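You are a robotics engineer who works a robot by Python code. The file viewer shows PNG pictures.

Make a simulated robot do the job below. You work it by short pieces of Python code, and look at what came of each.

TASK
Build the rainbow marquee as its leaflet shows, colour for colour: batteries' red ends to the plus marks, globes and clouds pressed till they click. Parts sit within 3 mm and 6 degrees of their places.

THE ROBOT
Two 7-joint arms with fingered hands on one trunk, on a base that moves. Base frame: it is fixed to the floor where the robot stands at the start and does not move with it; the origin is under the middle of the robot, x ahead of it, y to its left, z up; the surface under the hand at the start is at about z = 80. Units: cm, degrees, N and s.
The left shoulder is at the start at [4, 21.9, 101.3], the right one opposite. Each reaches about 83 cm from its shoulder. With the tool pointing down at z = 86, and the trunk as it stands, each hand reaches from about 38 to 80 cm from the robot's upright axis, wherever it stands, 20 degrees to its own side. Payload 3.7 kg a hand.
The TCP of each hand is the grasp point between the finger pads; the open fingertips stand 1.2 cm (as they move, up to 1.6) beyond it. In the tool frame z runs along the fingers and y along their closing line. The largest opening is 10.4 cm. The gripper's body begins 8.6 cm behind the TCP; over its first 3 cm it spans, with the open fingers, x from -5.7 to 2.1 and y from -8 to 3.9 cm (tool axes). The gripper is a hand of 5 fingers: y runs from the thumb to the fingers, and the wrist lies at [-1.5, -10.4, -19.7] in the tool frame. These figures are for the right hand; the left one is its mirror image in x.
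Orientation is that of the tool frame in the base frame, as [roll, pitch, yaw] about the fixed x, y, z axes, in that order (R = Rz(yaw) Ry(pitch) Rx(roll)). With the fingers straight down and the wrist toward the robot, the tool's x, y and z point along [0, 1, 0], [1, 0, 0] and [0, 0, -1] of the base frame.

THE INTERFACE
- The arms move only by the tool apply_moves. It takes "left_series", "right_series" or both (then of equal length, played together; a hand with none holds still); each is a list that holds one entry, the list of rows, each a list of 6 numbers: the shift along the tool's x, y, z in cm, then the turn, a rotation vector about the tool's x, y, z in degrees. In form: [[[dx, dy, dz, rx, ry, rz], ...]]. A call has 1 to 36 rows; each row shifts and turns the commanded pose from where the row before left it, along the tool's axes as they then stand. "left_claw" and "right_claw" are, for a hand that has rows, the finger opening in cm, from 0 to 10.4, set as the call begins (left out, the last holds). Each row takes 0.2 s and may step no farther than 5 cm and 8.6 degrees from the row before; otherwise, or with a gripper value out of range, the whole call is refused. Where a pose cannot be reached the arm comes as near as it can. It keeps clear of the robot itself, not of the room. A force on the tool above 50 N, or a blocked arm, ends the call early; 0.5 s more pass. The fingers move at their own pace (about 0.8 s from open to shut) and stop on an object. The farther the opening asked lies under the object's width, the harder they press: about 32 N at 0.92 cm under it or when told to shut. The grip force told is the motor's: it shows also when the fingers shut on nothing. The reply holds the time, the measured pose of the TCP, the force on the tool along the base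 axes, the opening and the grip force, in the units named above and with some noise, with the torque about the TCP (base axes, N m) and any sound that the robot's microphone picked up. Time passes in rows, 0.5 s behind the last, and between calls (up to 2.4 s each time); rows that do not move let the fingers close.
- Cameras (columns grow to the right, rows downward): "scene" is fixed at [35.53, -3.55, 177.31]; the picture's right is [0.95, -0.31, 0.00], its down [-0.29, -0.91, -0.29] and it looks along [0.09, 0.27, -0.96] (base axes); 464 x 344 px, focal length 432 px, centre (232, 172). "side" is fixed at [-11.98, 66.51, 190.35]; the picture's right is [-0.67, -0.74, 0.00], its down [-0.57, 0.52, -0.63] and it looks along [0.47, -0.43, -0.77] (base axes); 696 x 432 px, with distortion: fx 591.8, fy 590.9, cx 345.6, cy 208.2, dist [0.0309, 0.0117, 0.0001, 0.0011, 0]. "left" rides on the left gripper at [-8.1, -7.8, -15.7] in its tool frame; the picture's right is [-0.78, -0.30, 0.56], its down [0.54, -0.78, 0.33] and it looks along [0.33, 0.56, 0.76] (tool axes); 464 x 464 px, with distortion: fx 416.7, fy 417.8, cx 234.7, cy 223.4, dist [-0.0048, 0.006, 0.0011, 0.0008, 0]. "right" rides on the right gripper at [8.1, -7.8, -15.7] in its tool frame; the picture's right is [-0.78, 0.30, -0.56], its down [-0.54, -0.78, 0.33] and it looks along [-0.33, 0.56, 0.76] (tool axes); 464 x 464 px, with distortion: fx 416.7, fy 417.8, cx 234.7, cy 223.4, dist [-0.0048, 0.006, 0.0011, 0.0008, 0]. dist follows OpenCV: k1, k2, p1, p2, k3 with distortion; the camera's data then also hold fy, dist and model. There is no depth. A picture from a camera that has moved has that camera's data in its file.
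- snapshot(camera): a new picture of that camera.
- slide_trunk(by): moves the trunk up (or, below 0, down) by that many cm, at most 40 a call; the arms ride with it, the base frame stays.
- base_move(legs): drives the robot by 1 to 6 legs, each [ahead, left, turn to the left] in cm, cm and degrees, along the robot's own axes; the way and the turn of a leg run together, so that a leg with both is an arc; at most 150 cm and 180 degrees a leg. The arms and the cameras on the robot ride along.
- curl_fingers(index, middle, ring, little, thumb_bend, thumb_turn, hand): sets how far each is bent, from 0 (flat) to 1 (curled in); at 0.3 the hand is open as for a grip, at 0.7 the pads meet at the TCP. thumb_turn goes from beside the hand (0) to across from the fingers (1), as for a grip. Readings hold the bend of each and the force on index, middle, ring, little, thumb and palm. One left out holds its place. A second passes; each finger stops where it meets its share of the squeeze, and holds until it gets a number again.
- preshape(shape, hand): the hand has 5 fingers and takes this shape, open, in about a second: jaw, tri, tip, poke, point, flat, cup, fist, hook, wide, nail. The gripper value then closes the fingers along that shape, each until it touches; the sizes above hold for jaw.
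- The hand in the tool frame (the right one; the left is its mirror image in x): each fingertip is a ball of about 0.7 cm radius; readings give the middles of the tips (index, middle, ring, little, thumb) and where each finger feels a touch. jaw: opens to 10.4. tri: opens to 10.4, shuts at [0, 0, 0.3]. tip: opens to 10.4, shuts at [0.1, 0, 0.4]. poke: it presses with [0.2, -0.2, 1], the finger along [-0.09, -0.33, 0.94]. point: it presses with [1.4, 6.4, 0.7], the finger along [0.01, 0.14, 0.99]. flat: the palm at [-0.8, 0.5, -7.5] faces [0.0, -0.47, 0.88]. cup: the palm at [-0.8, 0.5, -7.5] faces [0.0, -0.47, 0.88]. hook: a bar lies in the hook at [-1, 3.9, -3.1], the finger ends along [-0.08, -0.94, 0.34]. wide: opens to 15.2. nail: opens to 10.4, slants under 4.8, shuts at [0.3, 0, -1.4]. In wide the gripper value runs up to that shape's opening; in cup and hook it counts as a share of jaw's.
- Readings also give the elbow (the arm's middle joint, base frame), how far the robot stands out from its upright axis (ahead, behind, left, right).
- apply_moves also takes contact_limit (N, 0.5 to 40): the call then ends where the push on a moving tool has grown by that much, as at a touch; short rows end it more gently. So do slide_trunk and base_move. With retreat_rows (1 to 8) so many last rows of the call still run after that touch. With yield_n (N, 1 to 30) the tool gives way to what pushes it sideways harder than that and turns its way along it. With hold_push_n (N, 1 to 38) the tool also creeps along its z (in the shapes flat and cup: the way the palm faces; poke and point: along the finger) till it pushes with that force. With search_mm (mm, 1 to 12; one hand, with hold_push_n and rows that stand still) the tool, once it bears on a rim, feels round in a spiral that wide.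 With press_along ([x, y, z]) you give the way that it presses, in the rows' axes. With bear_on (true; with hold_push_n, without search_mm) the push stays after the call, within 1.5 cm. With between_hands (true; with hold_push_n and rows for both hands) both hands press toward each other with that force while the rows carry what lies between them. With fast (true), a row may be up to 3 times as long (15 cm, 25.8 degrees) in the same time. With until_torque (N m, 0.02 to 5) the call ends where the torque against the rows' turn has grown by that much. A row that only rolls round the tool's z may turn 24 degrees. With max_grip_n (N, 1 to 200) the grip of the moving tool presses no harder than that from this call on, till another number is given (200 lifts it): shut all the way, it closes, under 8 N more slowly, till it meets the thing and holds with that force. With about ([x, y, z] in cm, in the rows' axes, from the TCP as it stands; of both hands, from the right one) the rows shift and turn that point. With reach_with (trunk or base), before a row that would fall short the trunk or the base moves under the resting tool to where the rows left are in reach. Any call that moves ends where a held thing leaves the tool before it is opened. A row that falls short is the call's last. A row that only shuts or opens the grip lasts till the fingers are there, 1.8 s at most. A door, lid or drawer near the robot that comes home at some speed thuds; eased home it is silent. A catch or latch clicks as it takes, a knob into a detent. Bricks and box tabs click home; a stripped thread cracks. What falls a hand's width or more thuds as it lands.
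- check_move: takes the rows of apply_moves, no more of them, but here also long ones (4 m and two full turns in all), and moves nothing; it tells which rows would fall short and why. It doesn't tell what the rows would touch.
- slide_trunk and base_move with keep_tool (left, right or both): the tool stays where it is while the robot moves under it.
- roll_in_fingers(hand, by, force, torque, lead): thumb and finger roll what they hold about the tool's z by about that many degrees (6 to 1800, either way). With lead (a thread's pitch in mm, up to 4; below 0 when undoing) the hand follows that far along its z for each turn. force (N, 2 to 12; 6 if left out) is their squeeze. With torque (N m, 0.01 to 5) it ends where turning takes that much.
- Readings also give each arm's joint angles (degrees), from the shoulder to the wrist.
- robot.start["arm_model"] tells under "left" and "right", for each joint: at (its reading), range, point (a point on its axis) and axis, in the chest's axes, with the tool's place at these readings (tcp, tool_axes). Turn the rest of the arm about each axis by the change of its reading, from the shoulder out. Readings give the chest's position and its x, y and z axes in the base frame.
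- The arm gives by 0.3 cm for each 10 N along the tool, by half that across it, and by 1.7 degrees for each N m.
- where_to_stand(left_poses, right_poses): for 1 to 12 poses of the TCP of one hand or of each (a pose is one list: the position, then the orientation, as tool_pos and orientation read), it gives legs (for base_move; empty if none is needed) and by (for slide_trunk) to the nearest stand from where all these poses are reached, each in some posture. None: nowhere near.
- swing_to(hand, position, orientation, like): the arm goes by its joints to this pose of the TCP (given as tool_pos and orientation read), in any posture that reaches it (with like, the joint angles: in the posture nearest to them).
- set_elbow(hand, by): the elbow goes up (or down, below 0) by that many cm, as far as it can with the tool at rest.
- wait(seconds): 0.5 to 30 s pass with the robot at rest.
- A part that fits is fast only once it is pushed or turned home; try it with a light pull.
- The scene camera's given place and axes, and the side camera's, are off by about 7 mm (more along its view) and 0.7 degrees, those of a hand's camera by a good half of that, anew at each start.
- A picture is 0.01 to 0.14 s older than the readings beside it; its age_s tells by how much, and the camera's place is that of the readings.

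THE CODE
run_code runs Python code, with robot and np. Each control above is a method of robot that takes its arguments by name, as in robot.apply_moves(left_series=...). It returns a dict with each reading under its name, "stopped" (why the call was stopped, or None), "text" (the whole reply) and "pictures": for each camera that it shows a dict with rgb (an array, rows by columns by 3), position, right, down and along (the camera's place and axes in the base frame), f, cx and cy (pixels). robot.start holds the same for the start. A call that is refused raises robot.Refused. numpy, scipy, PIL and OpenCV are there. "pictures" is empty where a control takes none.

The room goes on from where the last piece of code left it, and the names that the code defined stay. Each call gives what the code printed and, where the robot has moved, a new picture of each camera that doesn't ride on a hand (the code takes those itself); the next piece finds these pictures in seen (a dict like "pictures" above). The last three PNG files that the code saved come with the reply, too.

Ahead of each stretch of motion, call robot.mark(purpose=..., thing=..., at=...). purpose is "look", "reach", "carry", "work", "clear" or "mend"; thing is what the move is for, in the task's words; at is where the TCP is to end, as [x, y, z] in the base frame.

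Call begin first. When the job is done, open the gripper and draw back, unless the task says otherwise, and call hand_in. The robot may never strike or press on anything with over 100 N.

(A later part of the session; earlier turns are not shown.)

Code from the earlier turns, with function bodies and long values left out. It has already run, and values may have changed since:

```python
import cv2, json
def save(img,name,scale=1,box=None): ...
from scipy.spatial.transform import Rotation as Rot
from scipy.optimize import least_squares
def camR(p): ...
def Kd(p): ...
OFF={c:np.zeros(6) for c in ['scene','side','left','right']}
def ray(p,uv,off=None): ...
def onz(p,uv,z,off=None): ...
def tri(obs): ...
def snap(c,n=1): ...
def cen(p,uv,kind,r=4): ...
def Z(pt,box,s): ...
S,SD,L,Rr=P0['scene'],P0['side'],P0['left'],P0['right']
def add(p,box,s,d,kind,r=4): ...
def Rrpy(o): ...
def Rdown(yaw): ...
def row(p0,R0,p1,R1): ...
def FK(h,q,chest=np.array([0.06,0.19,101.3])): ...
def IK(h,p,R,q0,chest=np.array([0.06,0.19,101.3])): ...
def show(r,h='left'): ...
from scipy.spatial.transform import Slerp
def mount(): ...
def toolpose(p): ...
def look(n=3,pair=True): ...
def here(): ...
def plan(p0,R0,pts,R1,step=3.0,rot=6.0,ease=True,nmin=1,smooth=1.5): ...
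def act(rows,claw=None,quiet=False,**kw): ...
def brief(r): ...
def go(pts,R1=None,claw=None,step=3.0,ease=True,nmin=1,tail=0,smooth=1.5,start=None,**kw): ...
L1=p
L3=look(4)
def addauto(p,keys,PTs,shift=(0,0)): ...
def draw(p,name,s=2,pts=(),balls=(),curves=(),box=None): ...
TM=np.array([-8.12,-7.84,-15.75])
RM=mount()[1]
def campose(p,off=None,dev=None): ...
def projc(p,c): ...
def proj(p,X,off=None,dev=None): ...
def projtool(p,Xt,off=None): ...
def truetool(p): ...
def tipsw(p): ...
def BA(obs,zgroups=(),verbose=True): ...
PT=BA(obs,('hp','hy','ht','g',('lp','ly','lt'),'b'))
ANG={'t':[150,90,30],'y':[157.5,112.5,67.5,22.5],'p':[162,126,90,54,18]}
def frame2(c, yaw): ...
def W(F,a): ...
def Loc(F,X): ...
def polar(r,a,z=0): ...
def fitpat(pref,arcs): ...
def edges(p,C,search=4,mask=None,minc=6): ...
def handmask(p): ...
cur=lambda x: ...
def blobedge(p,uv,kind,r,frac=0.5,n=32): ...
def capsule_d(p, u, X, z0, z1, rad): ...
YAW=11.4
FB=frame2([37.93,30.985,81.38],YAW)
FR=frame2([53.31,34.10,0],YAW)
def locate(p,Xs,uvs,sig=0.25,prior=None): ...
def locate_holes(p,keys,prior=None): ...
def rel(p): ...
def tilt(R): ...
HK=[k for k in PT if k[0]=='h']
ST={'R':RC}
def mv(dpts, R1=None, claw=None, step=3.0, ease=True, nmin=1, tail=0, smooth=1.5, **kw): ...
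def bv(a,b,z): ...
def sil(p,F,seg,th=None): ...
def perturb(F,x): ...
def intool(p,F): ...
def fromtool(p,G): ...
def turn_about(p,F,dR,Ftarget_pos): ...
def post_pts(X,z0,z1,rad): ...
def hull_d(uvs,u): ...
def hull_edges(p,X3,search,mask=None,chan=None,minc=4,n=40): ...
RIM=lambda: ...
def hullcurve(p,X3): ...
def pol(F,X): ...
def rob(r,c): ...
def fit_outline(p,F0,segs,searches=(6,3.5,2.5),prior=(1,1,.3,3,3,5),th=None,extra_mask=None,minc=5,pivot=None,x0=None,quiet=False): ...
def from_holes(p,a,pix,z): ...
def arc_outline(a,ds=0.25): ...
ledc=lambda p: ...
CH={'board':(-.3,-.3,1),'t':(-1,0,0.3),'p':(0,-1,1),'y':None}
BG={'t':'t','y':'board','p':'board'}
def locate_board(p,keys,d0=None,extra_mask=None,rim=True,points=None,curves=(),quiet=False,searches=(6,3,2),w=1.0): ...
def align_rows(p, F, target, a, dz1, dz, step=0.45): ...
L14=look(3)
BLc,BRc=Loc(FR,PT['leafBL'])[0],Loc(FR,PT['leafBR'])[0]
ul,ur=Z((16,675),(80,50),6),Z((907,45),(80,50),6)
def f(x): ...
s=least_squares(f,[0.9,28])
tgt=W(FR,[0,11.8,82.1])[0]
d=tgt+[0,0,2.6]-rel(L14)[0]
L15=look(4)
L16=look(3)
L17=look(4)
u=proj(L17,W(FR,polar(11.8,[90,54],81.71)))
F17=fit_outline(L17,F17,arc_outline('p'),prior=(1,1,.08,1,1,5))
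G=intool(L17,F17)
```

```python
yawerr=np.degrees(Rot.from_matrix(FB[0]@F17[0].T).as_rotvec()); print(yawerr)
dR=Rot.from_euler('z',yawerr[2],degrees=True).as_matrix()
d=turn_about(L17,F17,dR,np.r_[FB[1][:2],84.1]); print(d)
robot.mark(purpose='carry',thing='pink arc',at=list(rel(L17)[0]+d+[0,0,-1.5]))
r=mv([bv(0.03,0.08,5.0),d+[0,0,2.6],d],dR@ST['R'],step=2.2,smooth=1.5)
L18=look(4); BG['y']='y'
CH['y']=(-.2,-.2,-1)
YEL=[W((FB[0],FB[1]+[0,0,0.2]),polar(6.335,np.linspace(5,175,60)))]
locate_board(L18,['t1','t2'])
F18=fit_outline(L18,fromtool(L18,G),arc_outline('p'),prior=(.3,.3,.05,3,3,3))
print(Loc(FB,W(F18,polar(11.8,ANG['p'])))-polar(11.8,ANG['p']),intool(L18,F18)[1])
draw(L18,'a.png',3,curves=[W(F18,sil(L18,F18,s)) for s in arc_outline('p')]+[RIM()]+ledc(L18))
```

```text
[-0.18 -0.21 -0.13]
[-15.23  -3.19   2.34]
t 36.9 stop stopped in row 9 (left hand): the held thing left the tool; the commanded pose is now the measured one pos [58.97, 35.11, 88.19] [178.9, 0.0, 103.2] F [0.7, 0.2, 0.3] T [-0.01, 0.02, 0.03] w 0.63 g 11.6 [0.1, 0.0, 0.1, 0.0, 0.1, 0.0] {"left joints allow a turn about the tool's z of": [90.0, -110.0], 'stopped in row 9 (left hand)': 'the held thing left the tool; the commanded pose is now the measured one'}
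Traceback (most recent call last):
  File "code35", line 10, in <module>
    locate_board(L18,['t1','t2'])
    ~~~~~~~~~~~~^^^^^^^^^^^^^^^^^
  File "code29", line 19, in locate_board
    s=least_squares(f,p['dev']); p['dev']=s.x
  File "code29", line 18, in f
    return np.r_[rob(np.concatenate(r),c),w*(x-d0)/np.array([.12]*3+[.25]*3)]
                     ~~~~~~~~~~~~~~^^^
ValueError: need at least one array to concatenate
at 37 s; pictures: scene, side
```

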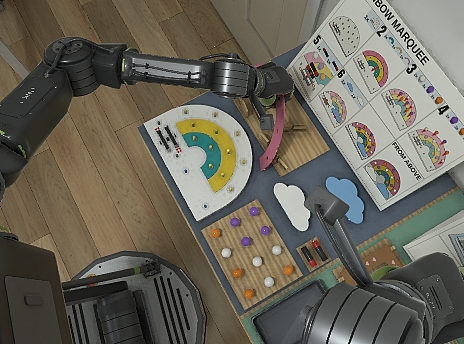

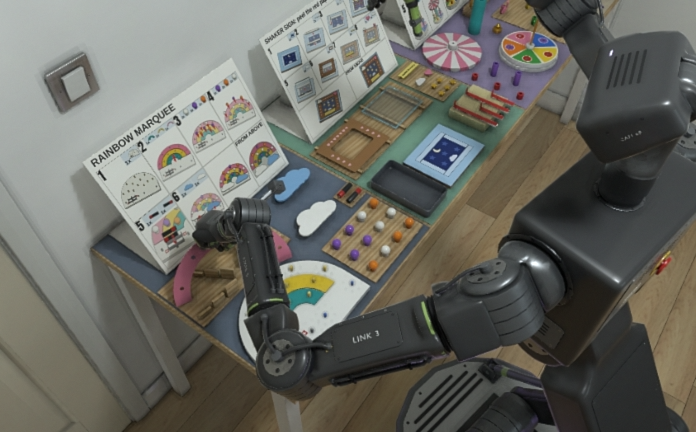

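```python
print(r['text'][:900])
S2=snap('scene',6); SD2=snap('side',6); L18=look(4); L18['dev']=np.zeros(6)
save(S2['rgb'],'a.png',7,(190,40,350,200)); save(SD2['rgb'],'b.png',7,(150,180,330,345)); draw(L18,'c.png',2)
```

```text
time_s: 36.9
left_tool_pos: [58.97, 35.11, 88.19]
left_orientation: [178.9, 0.0, 103.2]
left_ft_force: [0.7, 0.2, 0.3]
left_wrist_torque: [-0.01, 0.02, 0.03]
left_width: 0.63
left_grip_force: 11.6
left_shape: tri
left_bend: [0.71, 0.71, 1.0, 1.0, 0.67, 1.0]
left_finger forces: [0.1, 0.0, 0.1, 0.0, 0.1, 0.0]
left_fingertips: [[-0.85, 0.61, 0.23], [0.85, 0.51, 0.16], [2.51, -0.55, -6.59], [3.75, -0.46, -6.93], [-0.11, -0.23, -0.14]]
left_joint angles: [50.2, 51.5, -52.2, 87.6, 39.9, -64.9, 45.7]
left_elbow: [20.61, 45.91, 106.68]
right_tool_pos: [54.57, -7.2, 126.99]
right_orientation: [-179.8, 0.0, 90.1]
right_ft_force: [-0.1, -0.3, 0.4]
right_wrist_torque: [0.01, -0.01, -0.03]
right_width: 10.34
right_grip_force: 0.1
right_shape: jaw
right_bend: [0.3, 0.3, 0.3, 0.3, 0.3, 0.97]
right_finger forces: [0.0, 0.1, 0.0, 0.0, 0.0, 0.1]
right_fingertips: [[0.63, 5.76, 0.29], [-1.16, 5.93, 0.41],
at 37 s; pictures: a.png, b.png, c.png
```

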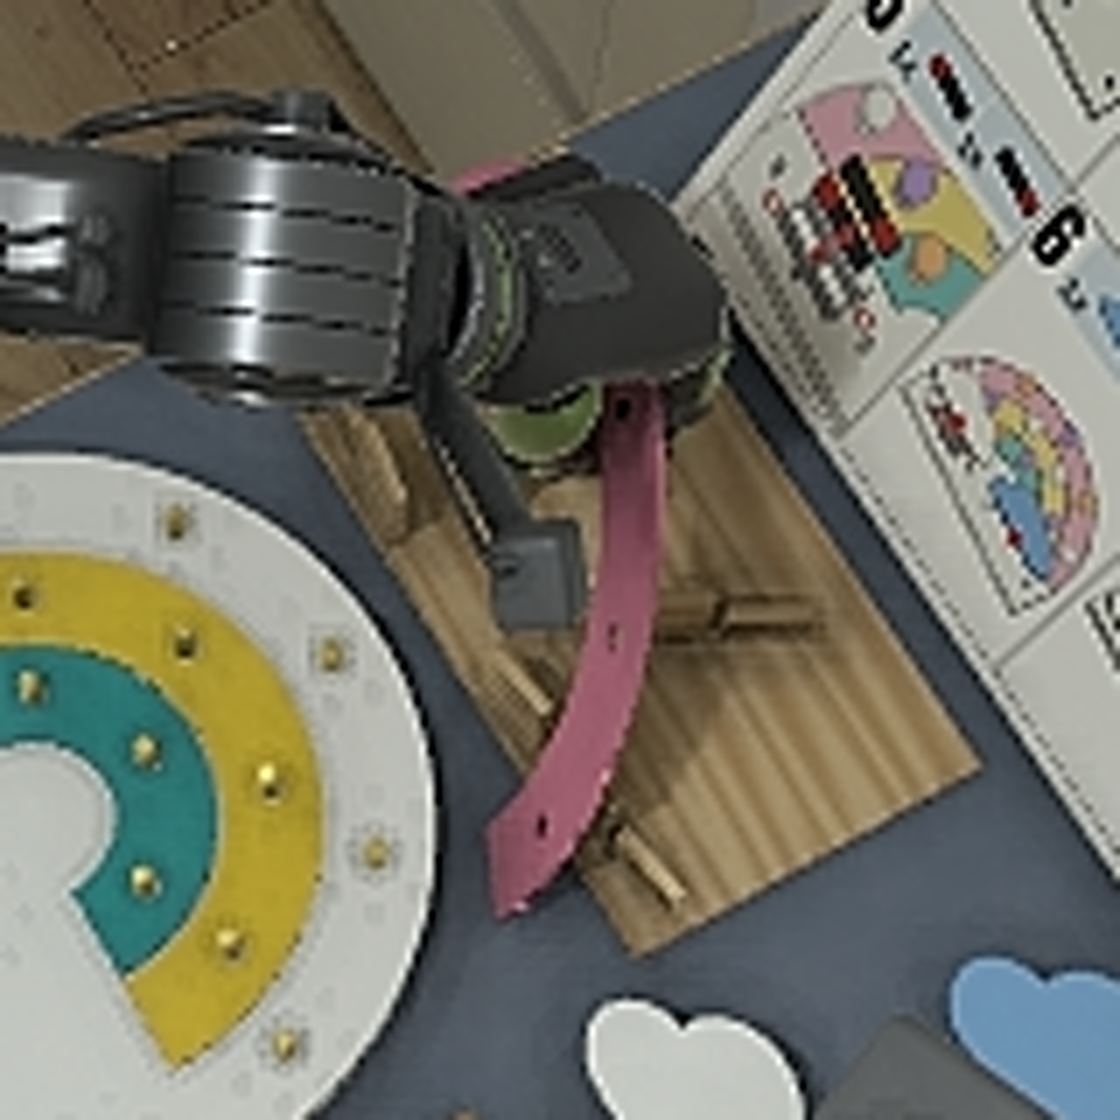

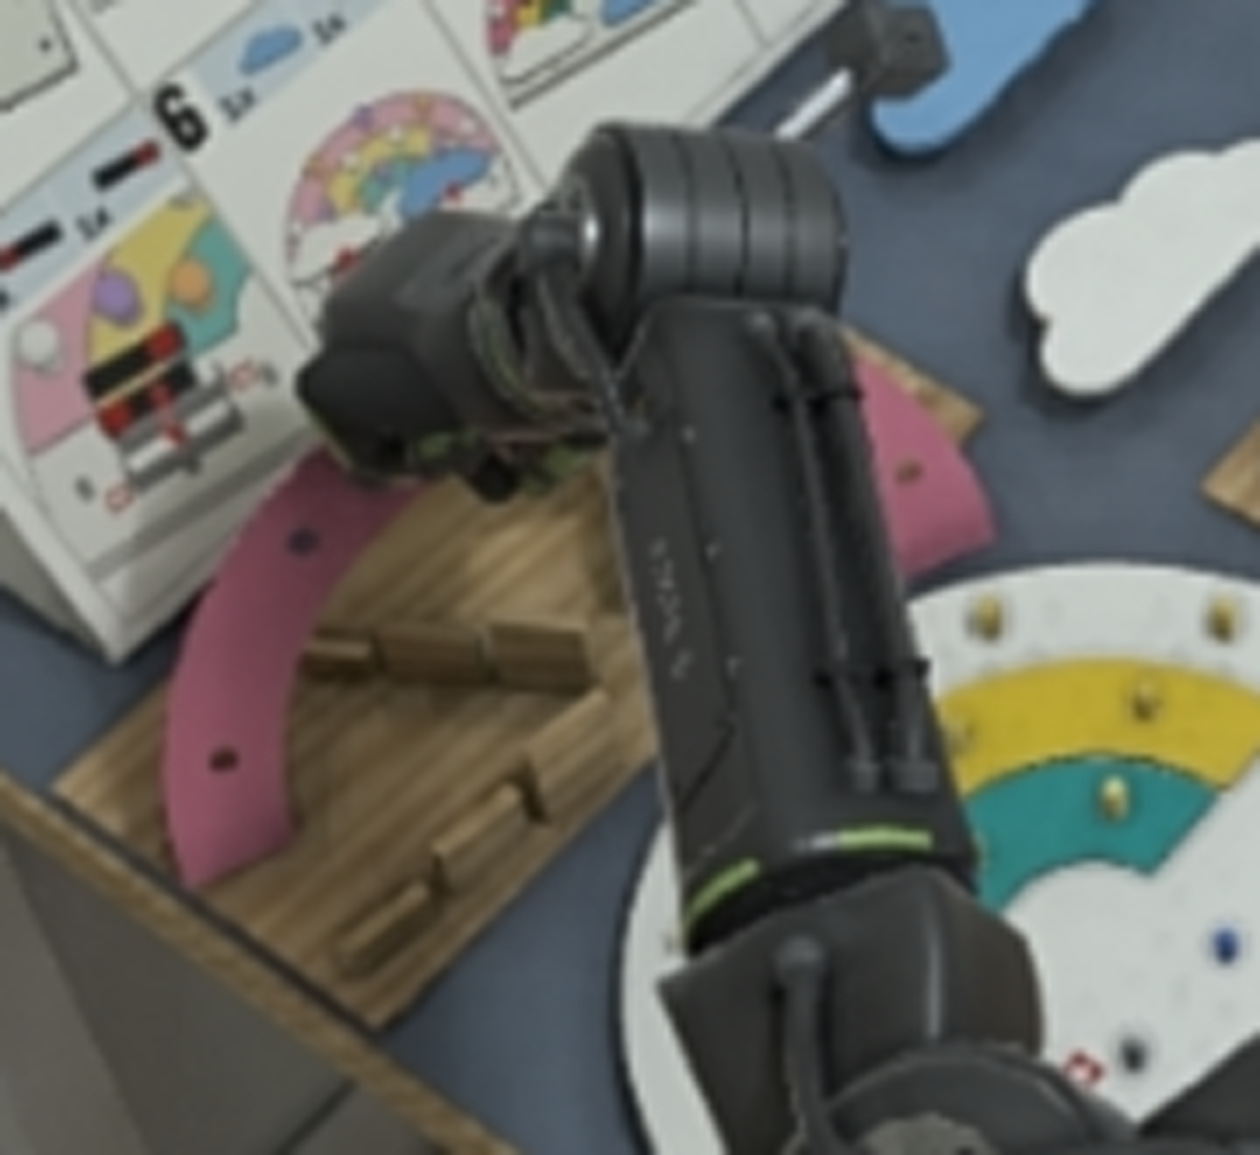

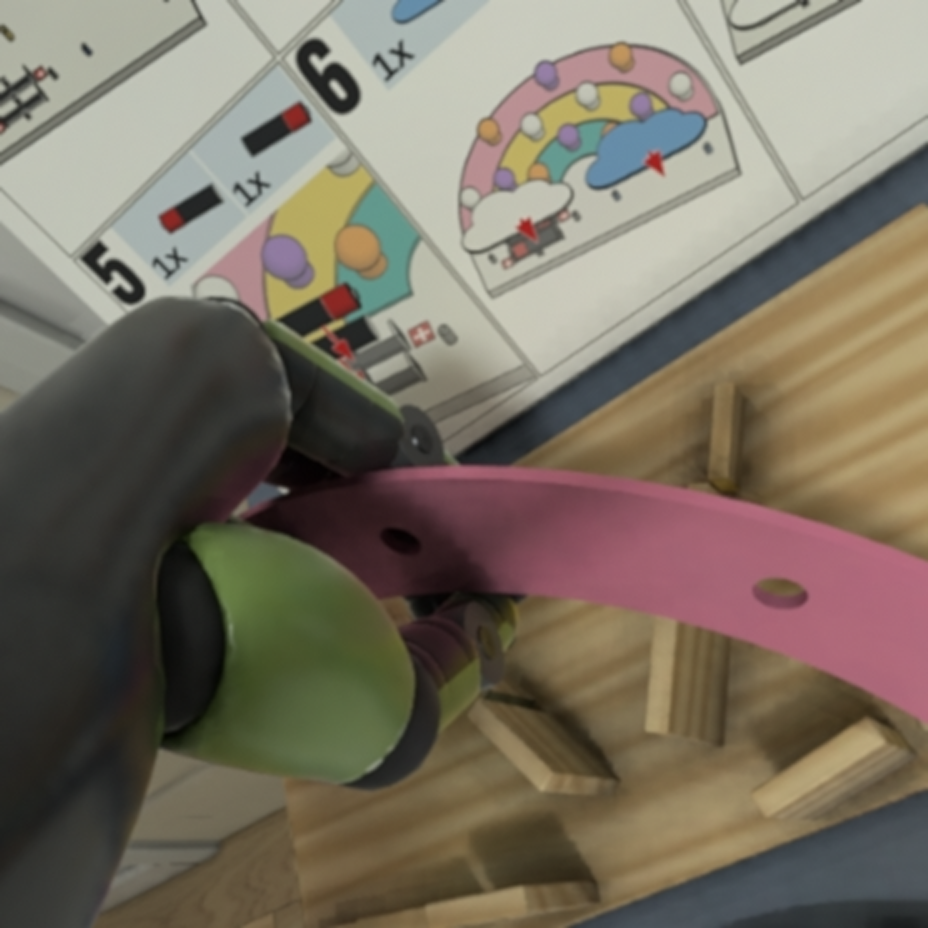

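```python
HP=polar(11.8,ANG['p'],-0.1)
ob=[(SD2,HP[0],Z((223,759),(150,180),7)),(SD2,HP[1],Z((303,541),(150,180),7)),(SD2,HP[4],Z((908,471),(150,180),7)),
(SD2,[-13.55,0,0],Z((187,888),(150,180),7)),(SD2,[-10.05,0,0],Z((293,828),(150,180),7)),(SD2,[13.55,0,0],Z((995,537),(150,180),7)),
(S2,HP[4],Z((543,825),(190,40),7)),(S2,HP[3],Z((612,638),(190,40),7)),(S2,HP[2],Z((623,407),(190,40),7)),(S2,[10.05,0,0],Z((487,828),(190,40),7)),(S2,[13.55,0,0],Z((500,917),(190,40),7)),
(L18,HP[2],Z((400,540),(0,0),2)),(L18,HP[3],Z((779,592),(0,0),2))]
def mk(x): return (Rot.from_rotvec(x[3:]).as_matrix()@FR[0],x[:3])
ax=FR[0][:,0]
s=least_squares(lambda x:np.concatenate([proj(p,W(mk(x),a))[0]-u for p,a,u in ob]),np.r_[55,35,80.5,ax*1.1]); print(s.fun.round(1))
FA=mk(s.x)
print('centre',Loc(FR,FA[1]),'axes in rack frame\n',FR[0].T@FA[0])
print('corners',Loc(FR,W(FA,[[-13.55,0,0],[-10.05,0,0],[10.05,0,0],[13.55,0,0],[0,10.05,0],[0,13.55,0]])))
t,R=truetool(L18); print('in tool',(W(FA,[[0,10.05,0],[0,13.55,0]])-t)@R, Loc(FR,t),'tips in arc frame',Loc(FA,tipsw(L18)))
draw(L18,'a.png',2,curves=[W(FA,s_[0]) for s_ in arc_outline('p')],balls=[(X,0.7) for X in tipsw(L18)[[0,1,4]]])
```

```text
[-0.3 -0.1 -0.6  0.8 -0.5 -0.1 -0.4 -0.7  0.4  1.   0.3 -0.4 -0.3 -0.5 -0.6 -0.7 -0.7 -0.3  0.4 -0.5 -0.2  0.6 -0.  -0.3  0.4 -0. ]
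centre [[-1.66  2.56 79.93]] axes in rack frame
 [[ 0.9   0.15 -0.41]
 [-0.43  0.32 -0.84]
 [ 0.    0.93  0.36]]
corners [[-13.87   8.43  79.9 ]
 [-10.72   6.91  79.91]
 [  7.4   -1.8   79.96]
 [ 10.55  -3.31  79.97]
 [ -0.13   5.8   89.32]
 [  0.41   6.93  92.59]]
in tool [[ 0.04  0.19 -1.18]
 [-0.54  1.37 -4.43]] [[-0.08  5.64 88.14]] tips in arc frame [[ 0.58  9.03 -1.26]
 [-0.88  8.78 -0.42]
 [-1.8  14.41  3.7 ]
 [-2.94 14.55  4.29]
 [ 0.32  8.97 -0.11]]
at 37 s; pictures: a.png
```

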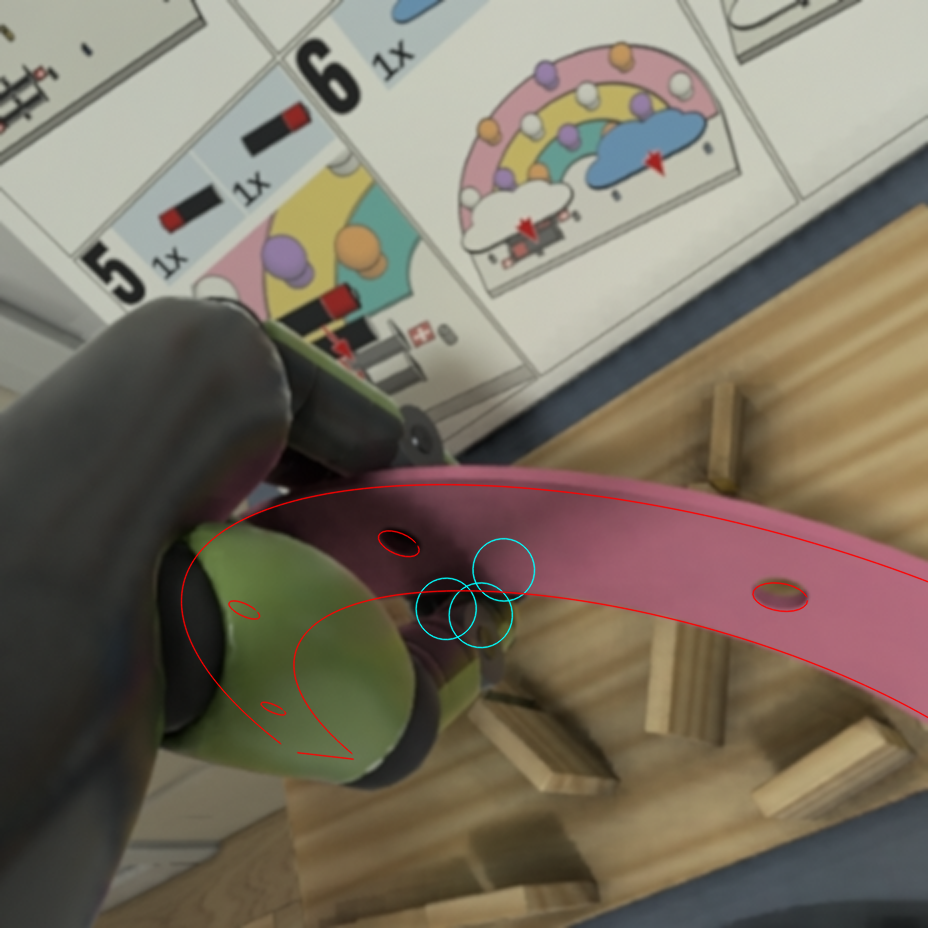

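```python
CHEST=np.array(r['chest position']); print(CHEST)
def tool_for_arc(F): return np.c_[-F[0][:,0],-F[0][:,2],-F[0][:,1]]
qn=np.array(r['left_joint angles'])
Rp=tool_for_arc(FA); tp=W(FA,[2.2,11.8,-0.12])[0]
q,e=IK('left',tp,Rp,qn,CHEST); print(q,e)
t0,R0=truetool(L18)
print(robot.check_move(left_series=[[row(t0,R0,tp,Rp)]])['text'])
def Rpitch(a,yaw=YAW): return Rot.from_rotvec(-FB[0][:,0]*np.radians(a)).as_matrix()@Rdown(yaw)
print(Rpitch(21)[:,2])
for th_,pit in[(69,21),(55,30),(45,35),(30,40),(15,45),(15,55),(15,65),(25,65)]:
    tp2=W(FB,[2.2,11.8*np.cos(np.radians(th_)),11.8*np.sin(np.radians(th_))])[0]
    q,e=IK('left',tp2,Rpitch(pit),q,CHEST); print(th_,pit,q.round(0),round(e,2),FK('left',q,CHEST)[2][3].round(0),robot.check_move(left_series=[[row(t0,R0,tp2,Rpitch(pit))]])['text'].split('\n')[0][:200])
```

```text
[  0.34   0.17 119.38]
[ 68.98  40.31 -61.03  60.5   68.74 -78.68   1.02] 0.00013936526623041225
every row is in reach
left fingertips at the last pose, as now bent (base frame): [[59.4, 31.9, 90.5], [59.8, 33.5, 90.6], [61.7, 34.7, 97.3], [62.2, 35.8, 97.7], [59.0, 32.7, 91.2]]
[-0.35 -0.07 -0.93]
69 21 [ 69.  67. -74. 114.  68. -81.  58.] 0.0 [ 18.  50. 115.] every row is in reach
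55 30 [ 78.  60. -85.  98.  78. -81.  51.] 0.0 [ 21.  48. 116.] every row is in reach
45 35 [ 81.  55. -91.  88.  84. -80.  45.] 0.0 [ 24.  47. 116.] every row is in reach
30 40 [ 80.  49. -93.  75.  88. -80.  38.] 0.0 [ 26.  44. 115.] every row is in reach
15 45 [ 77.  42. -94.  61.  92. -81.  30.] 0.0 [ 29.  42. 114.] every row is in reach
15 55 [ 77.  32. -98.  42. 100. -89.  20.] 0.0 [ 31.  37. 113.] every row is in reach
15 65 [  74.   16.  -98.    8.  102. -100.    3.] 0.71 [ 34.  29. 111.] left hand would fall short: row 1 (row 1: the arm is stretched; short by 0.7 cm and 4.0 degrees; the last pose is in reach with the trunk moved by -5.0 cm; with reach_with the robot looks for a place 
25 65 [  77.   20. -101.   16.  105. -101.    7.] 0.0 [ 34.  31. 112.] every row is in reach
at 37 s; pictures: scene, side
```

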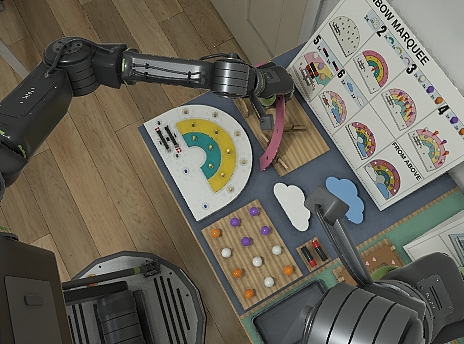

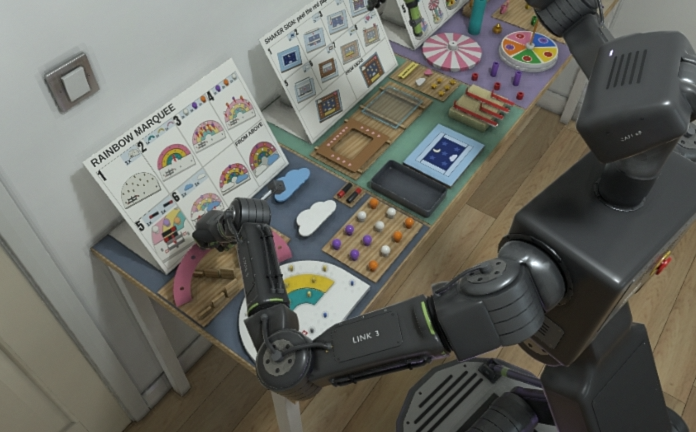

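```python
ST['R']=R0.copy(); print(Loc(FA,t0))
w1=W(FA,[0.4,8.9,0.35])[0]; w2=W(FA,[2.2,11.5,0.65])[0]
robot.mark(purpose='mend',thing='pink arc',at=list(w2))
Rm=Slerp([0,1],Rot.from_matrix([R0,Rp]))(0.45).as_matrix()
rows=plan(t0,R0,[w1],Rm,step=0.5,rot=4.5,ease=False)+plan(w1,Rm,[w2],Rp,step=0.7,rot=4.0,ease=False)
r=act(rows,claw=2.3); ST['R']=Rp
L19=look(4); L19['dev']=np.zeros(6); S2=snap('scene',3); SD2=snap('side',3)
cs=[W(FA,s_[0]) for s_ in arc_outline('p')]
draw(L19,'c.png',2,curves=cs,balls=[(X,0.7) for X in tipsw(L19)[[0,1,4]]]); draw(S2,'a.png',6,box=(190,40,350,200),curves=cs); draw(SD2,'b.png',6,box=(150,180,330,345),curves=cs)
```

```text
[[ 0.11  8.9  -0.3 ]]
t 39.4 stop None pos [58.45, 33.0, 90.92] [-159.1, -0.2, 75.7] F [0.7, -0.7, -0.5] T [0.02, -0.03, 0.02] w 2.56 g 0.1 [0.0, 0.4, 0.3, 0.0, 0.0, 0.1] {'left_touch': [None, [1.05, 1.85, -0.4], None, None, None], "left joints allow a turn about the tool's z of": [40.0, -100.0]}
at 39 s; pictures: scene, side, c.png, a.png, b.png
```

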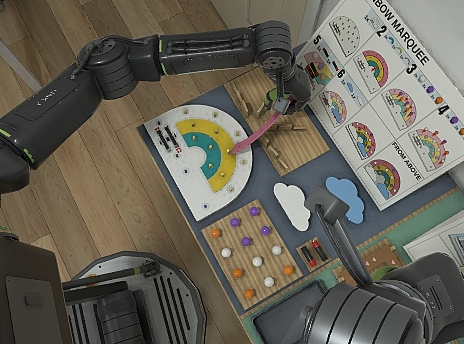

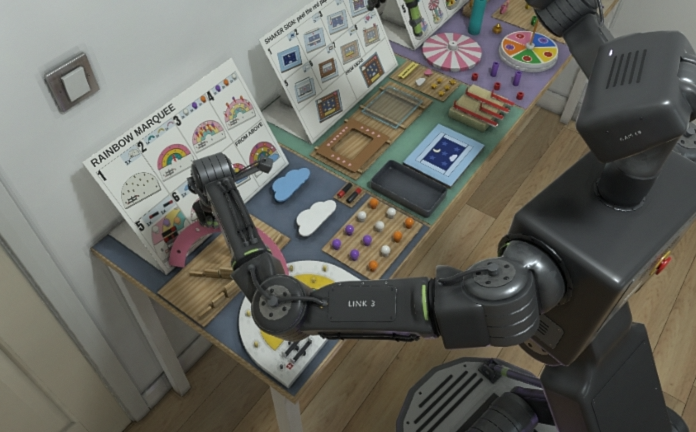

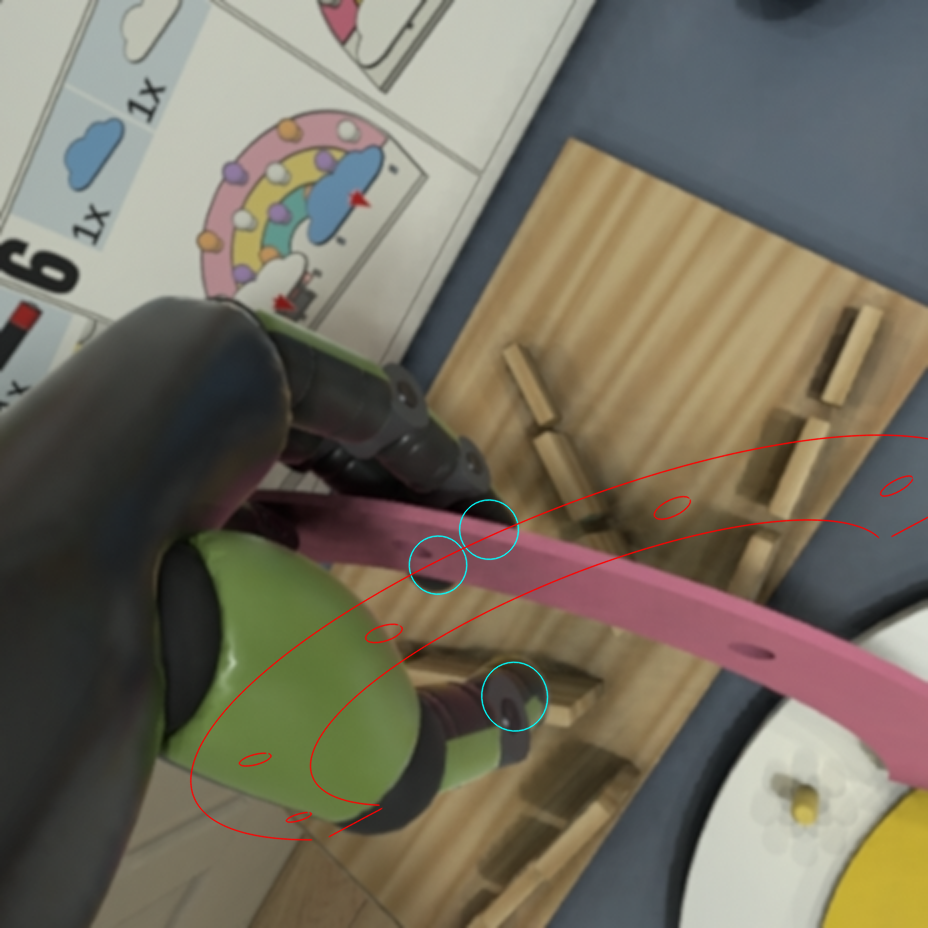

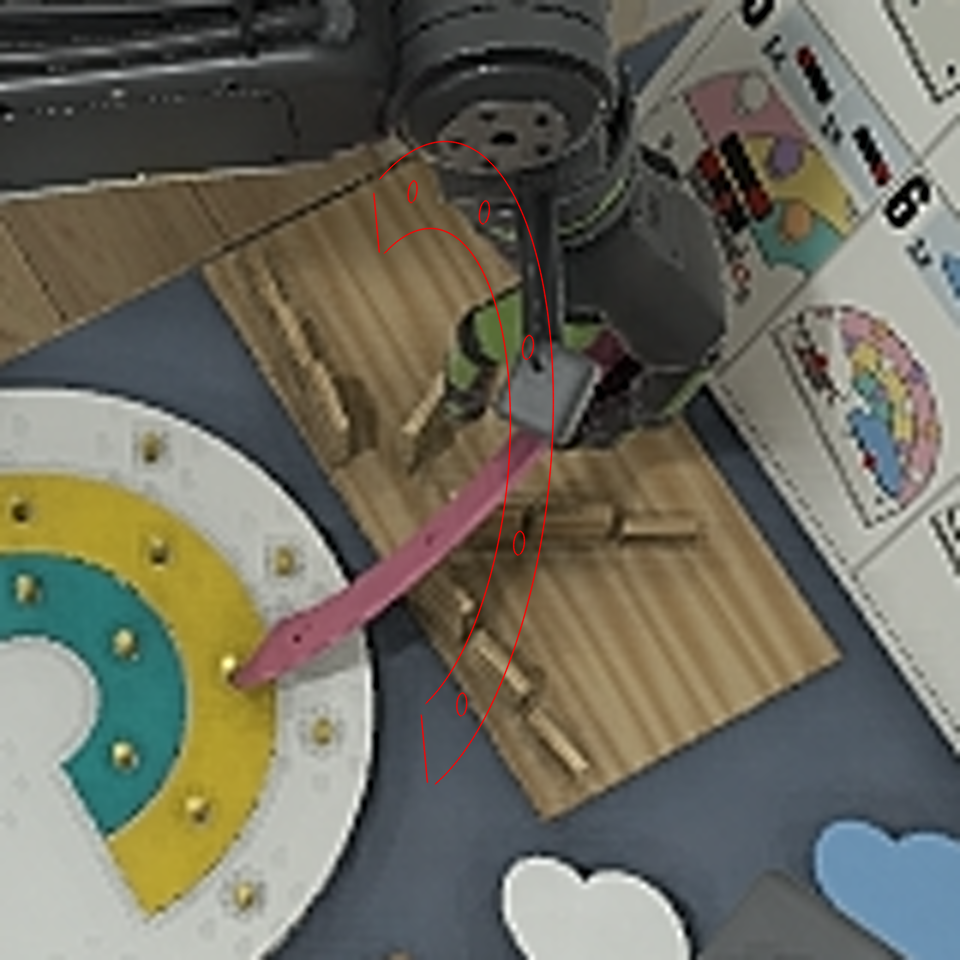

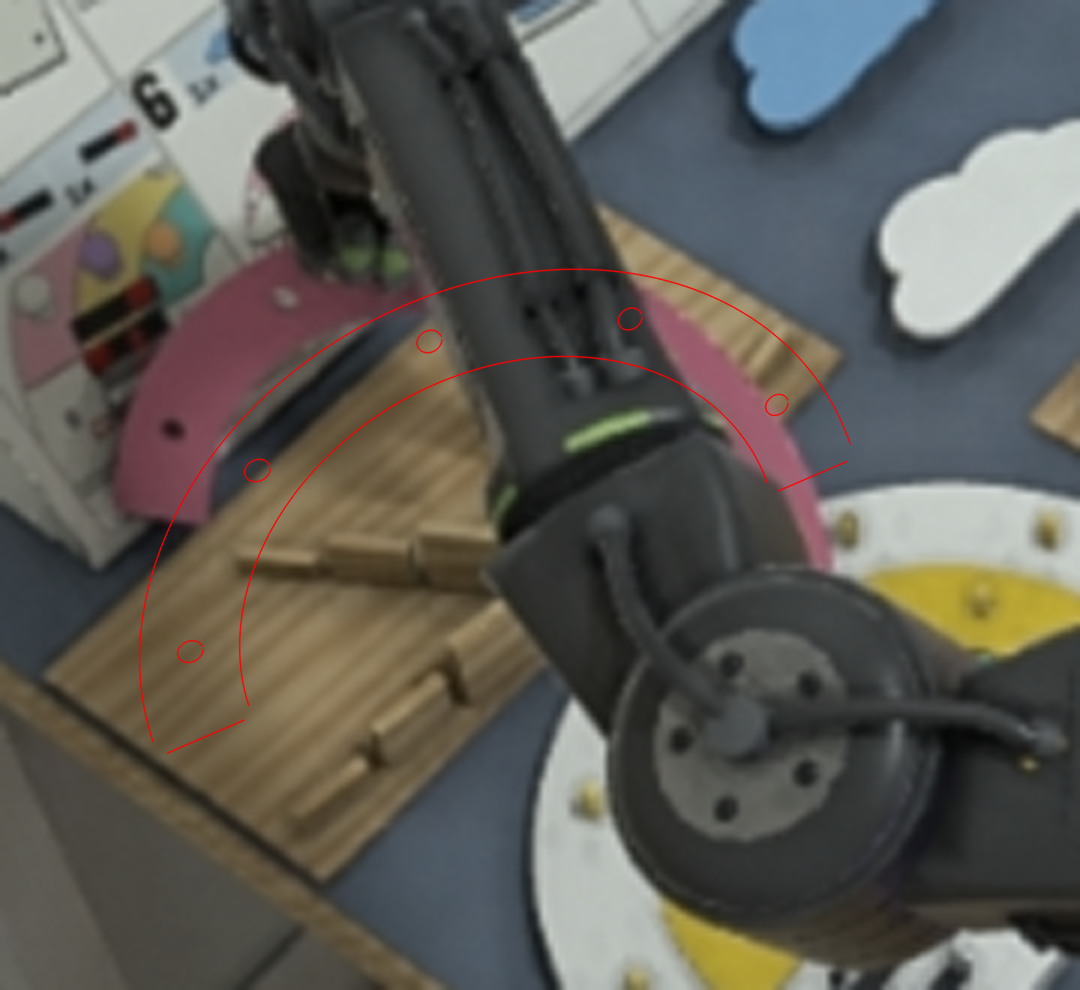

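```python
B1,B2=(150,180),(190,40)
ob=[(SD2,HP[0],Z((174,429),B1,6)),(SD2,HP[1],Z((285,296),B1,6)),
(SD2,[-13.55,0,0],Z((118,510),B1,6)),(SD2,[-10.05,0,0],Z((208,524),B1,6)),
(S2,HP[4],Z((297,637),B2,6)),(S2,HP[3],Z((430,539),B2,6)),(S2,[10.05,0,0],Z((280,622),B2,6)),(S2,[13.55,0,0],Z((234,687),B2,6)),
(L19,HP[2],Z((424,553),(0,0),2)),(L19,HP[3],Z((752,651),(0,0),2)),(L19,[10.05,0,0],Z((890,778),(0,0),2))]
R_=Rot.from_euler('z',-35,degrees=True).as_matrix()@FA[0]
s=least_squares(lambda x:np.concatenate([proj(p,W(mk(x),a))[0]-u for p,a,u in ob]),np.r_[55,35,82,Rot.from_matrix(R_@FR[0].T).as_rotvec()],loss='soft_l1'); print(s.fun.round(1))
FA=mk(s.x)
print('centre',Loc(FR,FA[1]),'axes in rack frame\n',FR[0].T@FA[0])
print('corners',Loc(FR,W(FA,[[-13.55,0,0],[-10.05,0,0],[10.05,0,0],[13.55,0,0],[0,10.05,0],[0,13.55,0]])))
t,R=truetool(L19); print('axes in tool\n',R.T@FA[0], Loc(FR,t),'tips in arc frame',Loc(FA,tipsw(L19)),Loc(FA,t+R@[1.05,1.85,-0.4]))
cs=[W(FA,s_[0]) for s_ in arc_outline('p')]
draw(L19,'c.png',2,curves=cs,balls=[(X,0.7) for X in tipsw(L19)[[0,1,4]]]); draw(S2,'a.png',6,box=(190,40,350,200),curves=cs); draw(SD2,'b.png',6,box=(150,180,330,345),curves=cs)
```

```text
[ 0.6  0.6  0.7  1.3  0.   0.3  0.2  0.4  0.4  0.4 -0.1 -0.  -0.2 -0.1 -1.1  0.3 -4.  -0.6  2.6  0.4 -1.  -0.2]
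centre [[-2.26  3.82 81.71]] axes in rack frame
 [[ 0.43  0.41 -0.8 ]
 [-0.9   0.2  -0.38]
 [ 0.    0.89  0.46]]
corners [[-8.04 16.08 81.66]
 [-6.55 12.91 81.68]
 [ 2.02 -5.27 81.75]
 [ 3.52 -8.43 81.76]
 [ 1.88  5.81 90.65]
 [ 3.33  6.51 93.76]]
axes in tool
 [[-0.77 -0.29  0.56]
 [-0.59  0.01 -0.81]
 [ 0.22 -0.96 -0.18]] [[ 2.    4.76 90.85]] tips in arc frame [[ 0.61  9.89 -1.59]
 [-0.6   9.46 -0.63]
 [-1.76 14.65  3.39]
 [-2.71 15.12  4.18]
 [ 2.31  9.81  1.99]] [[-0.99 10.18 -0.43]]
at 39 s; pictures: c.png, a.png, b.png
```

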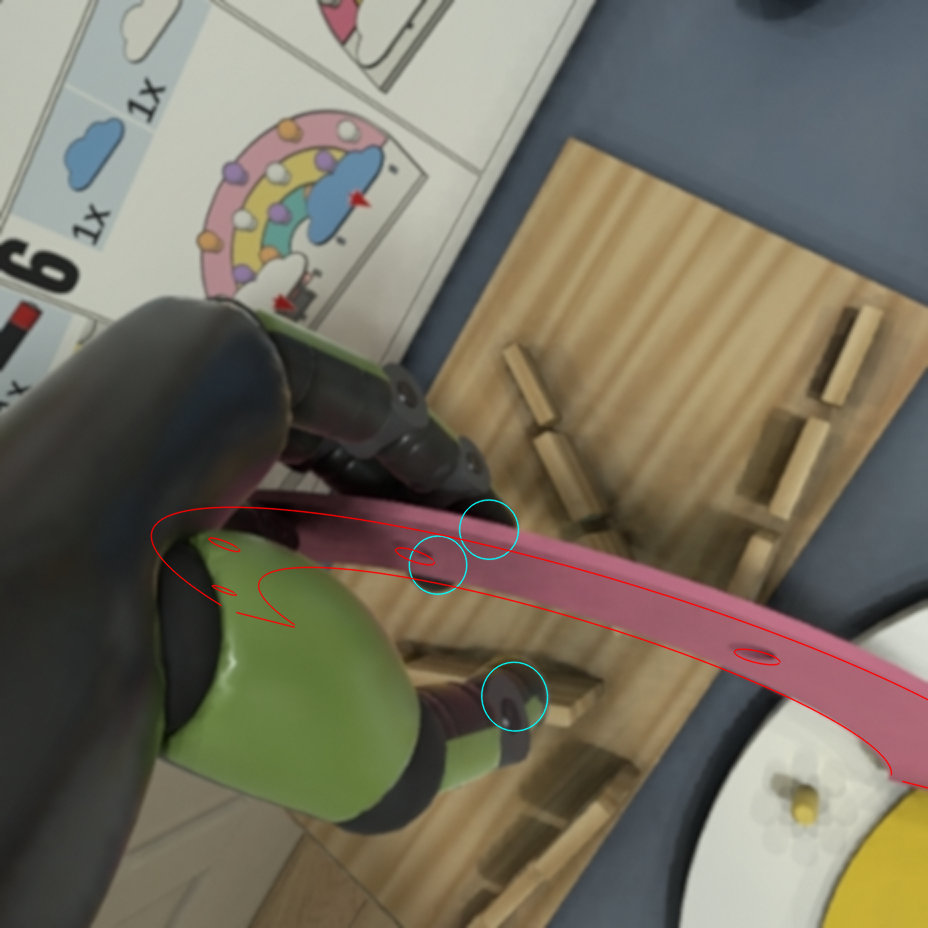

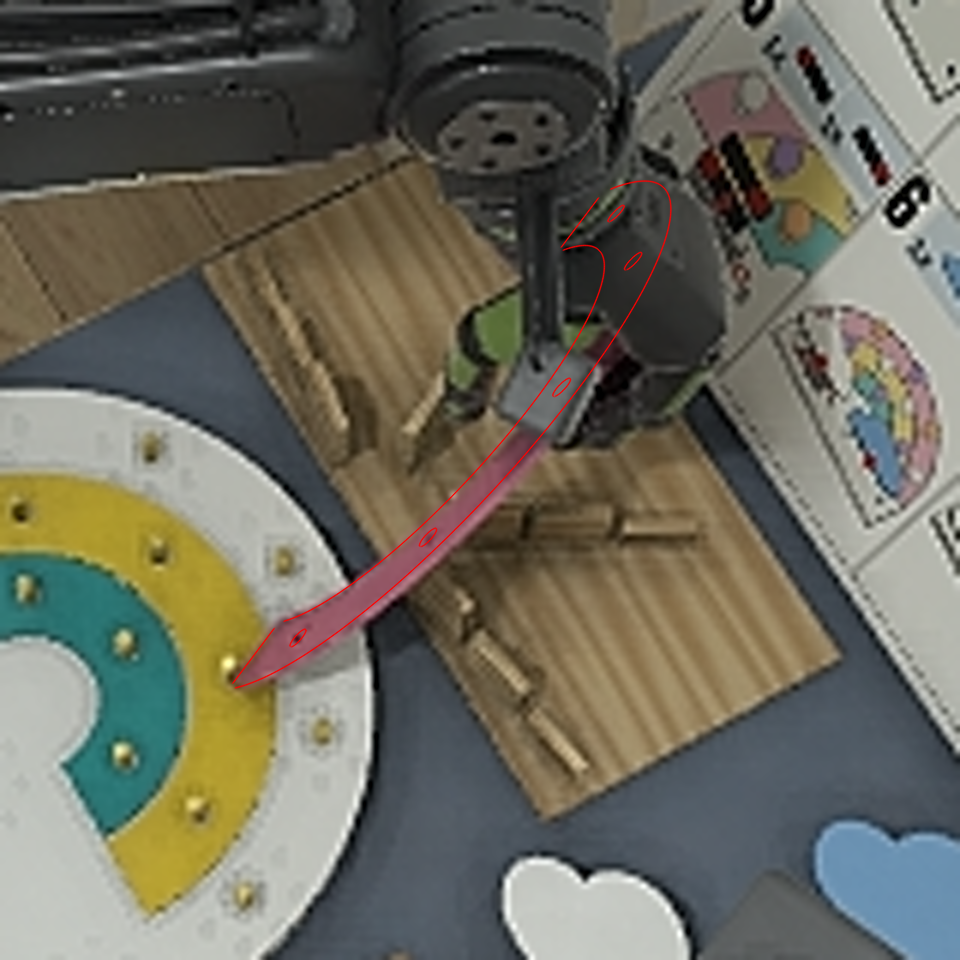

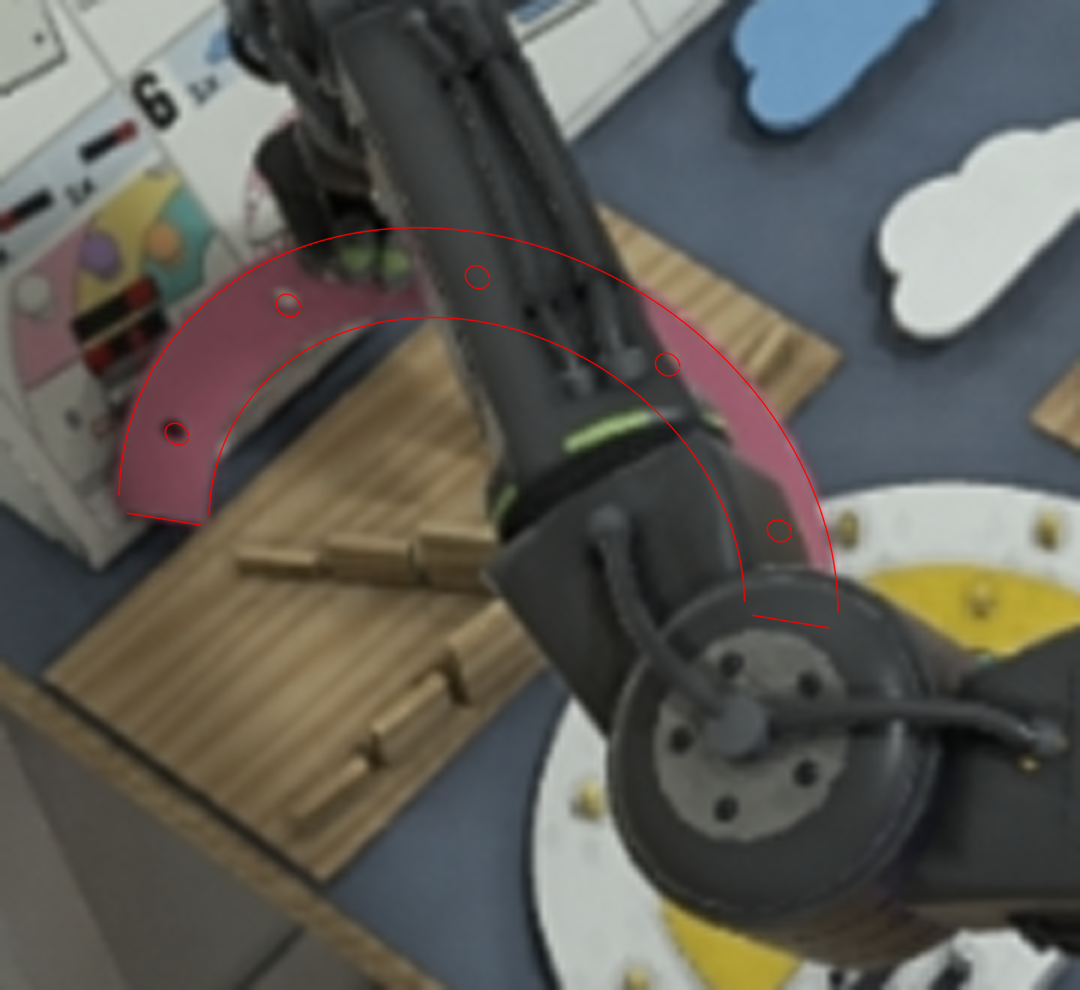

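```python
def toolray(uv):
    off=OFF['left']; R=RM@Rot.from_rotvec(np.radians(off[3:])).as_matrix(); t=TM+RM@off[:3]; K,d=Kd(L3)
    n=cv2.undistortPoints((np.array(uv,float).reshape(-1,1,2)+0.5),K,d).reshape(2); return t,R@np.r_[n,1]
def onx(px,x,s=2,box=(0,0)):
    t,v=toolray(Z(px,box,s)); return t+v*(x-t[0])/v[0]
for nm,p,dip,pip,tip_ in[('10.4',L1,(430,378),(378,357),(548,843)),('5.1',L3,(454,424),(387,368),(529,780)),('2.5',L19,(475,464),(402,398),(509,714)),('0',L18,None,(418,438),(487,645))]:
    print(nm,'index tip',p['tips'][0],'DIP',None if dip is None else onx(dip,-1.65),'PIP',onx(pip,-1.7),'| thumb tip',p['tips'][4],'IP',onx(tip_,-0.85))
print('ring joint',onx((272,525),1.75),onx((280,535),1.75))
print(Loc(FA,truetool(L19)[0]))
save(L19['rgb'],'a.png',7,(90,170,290,400)); save(L3['rgb'],'b.png',7,(90,140,290,330))
```

```text
10.4 index tip [-0.75  5.8   0.34] DIP [-1.65  4.96 -1.59] PIP [-1.7   4.35 -3.79] | thumb tip [-0.04 -5.88  0.16] IP [-0.85 -5.31 -1.93]
5.1 index tip [-0.94  3.23  0.44] DIP [-1.65  3.69 -1.24] PIP [-1.7   4.15 -3.56] | thumb tip [ 0.03 -3.4   0.29] IP [-0.85 -4.25 -1.85]
2.5 index tip [-0.76  1.83  0.44] DIP [-1.65  2.64 -0.94] PIP [-1.7   3.39 -3.35] | thumb tip [-0.04 -2.06  0.25] IP [-0.85 -3.03 -1.76]
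0 index tip [-0.85  0.61  0.23] DIP None PIP [-1.7   2.34 -3.25] | thumb tip [-0.11 -0.23 -0.14] IP [-0.85 -1.61 -1.71]
ring joint [ 1.75  2.05 -4.12] [ 1.75  1.86 -3.94]
[[ 1.01 10.07  0.39]]
at 39 s; pictures: a.png, b.png
```

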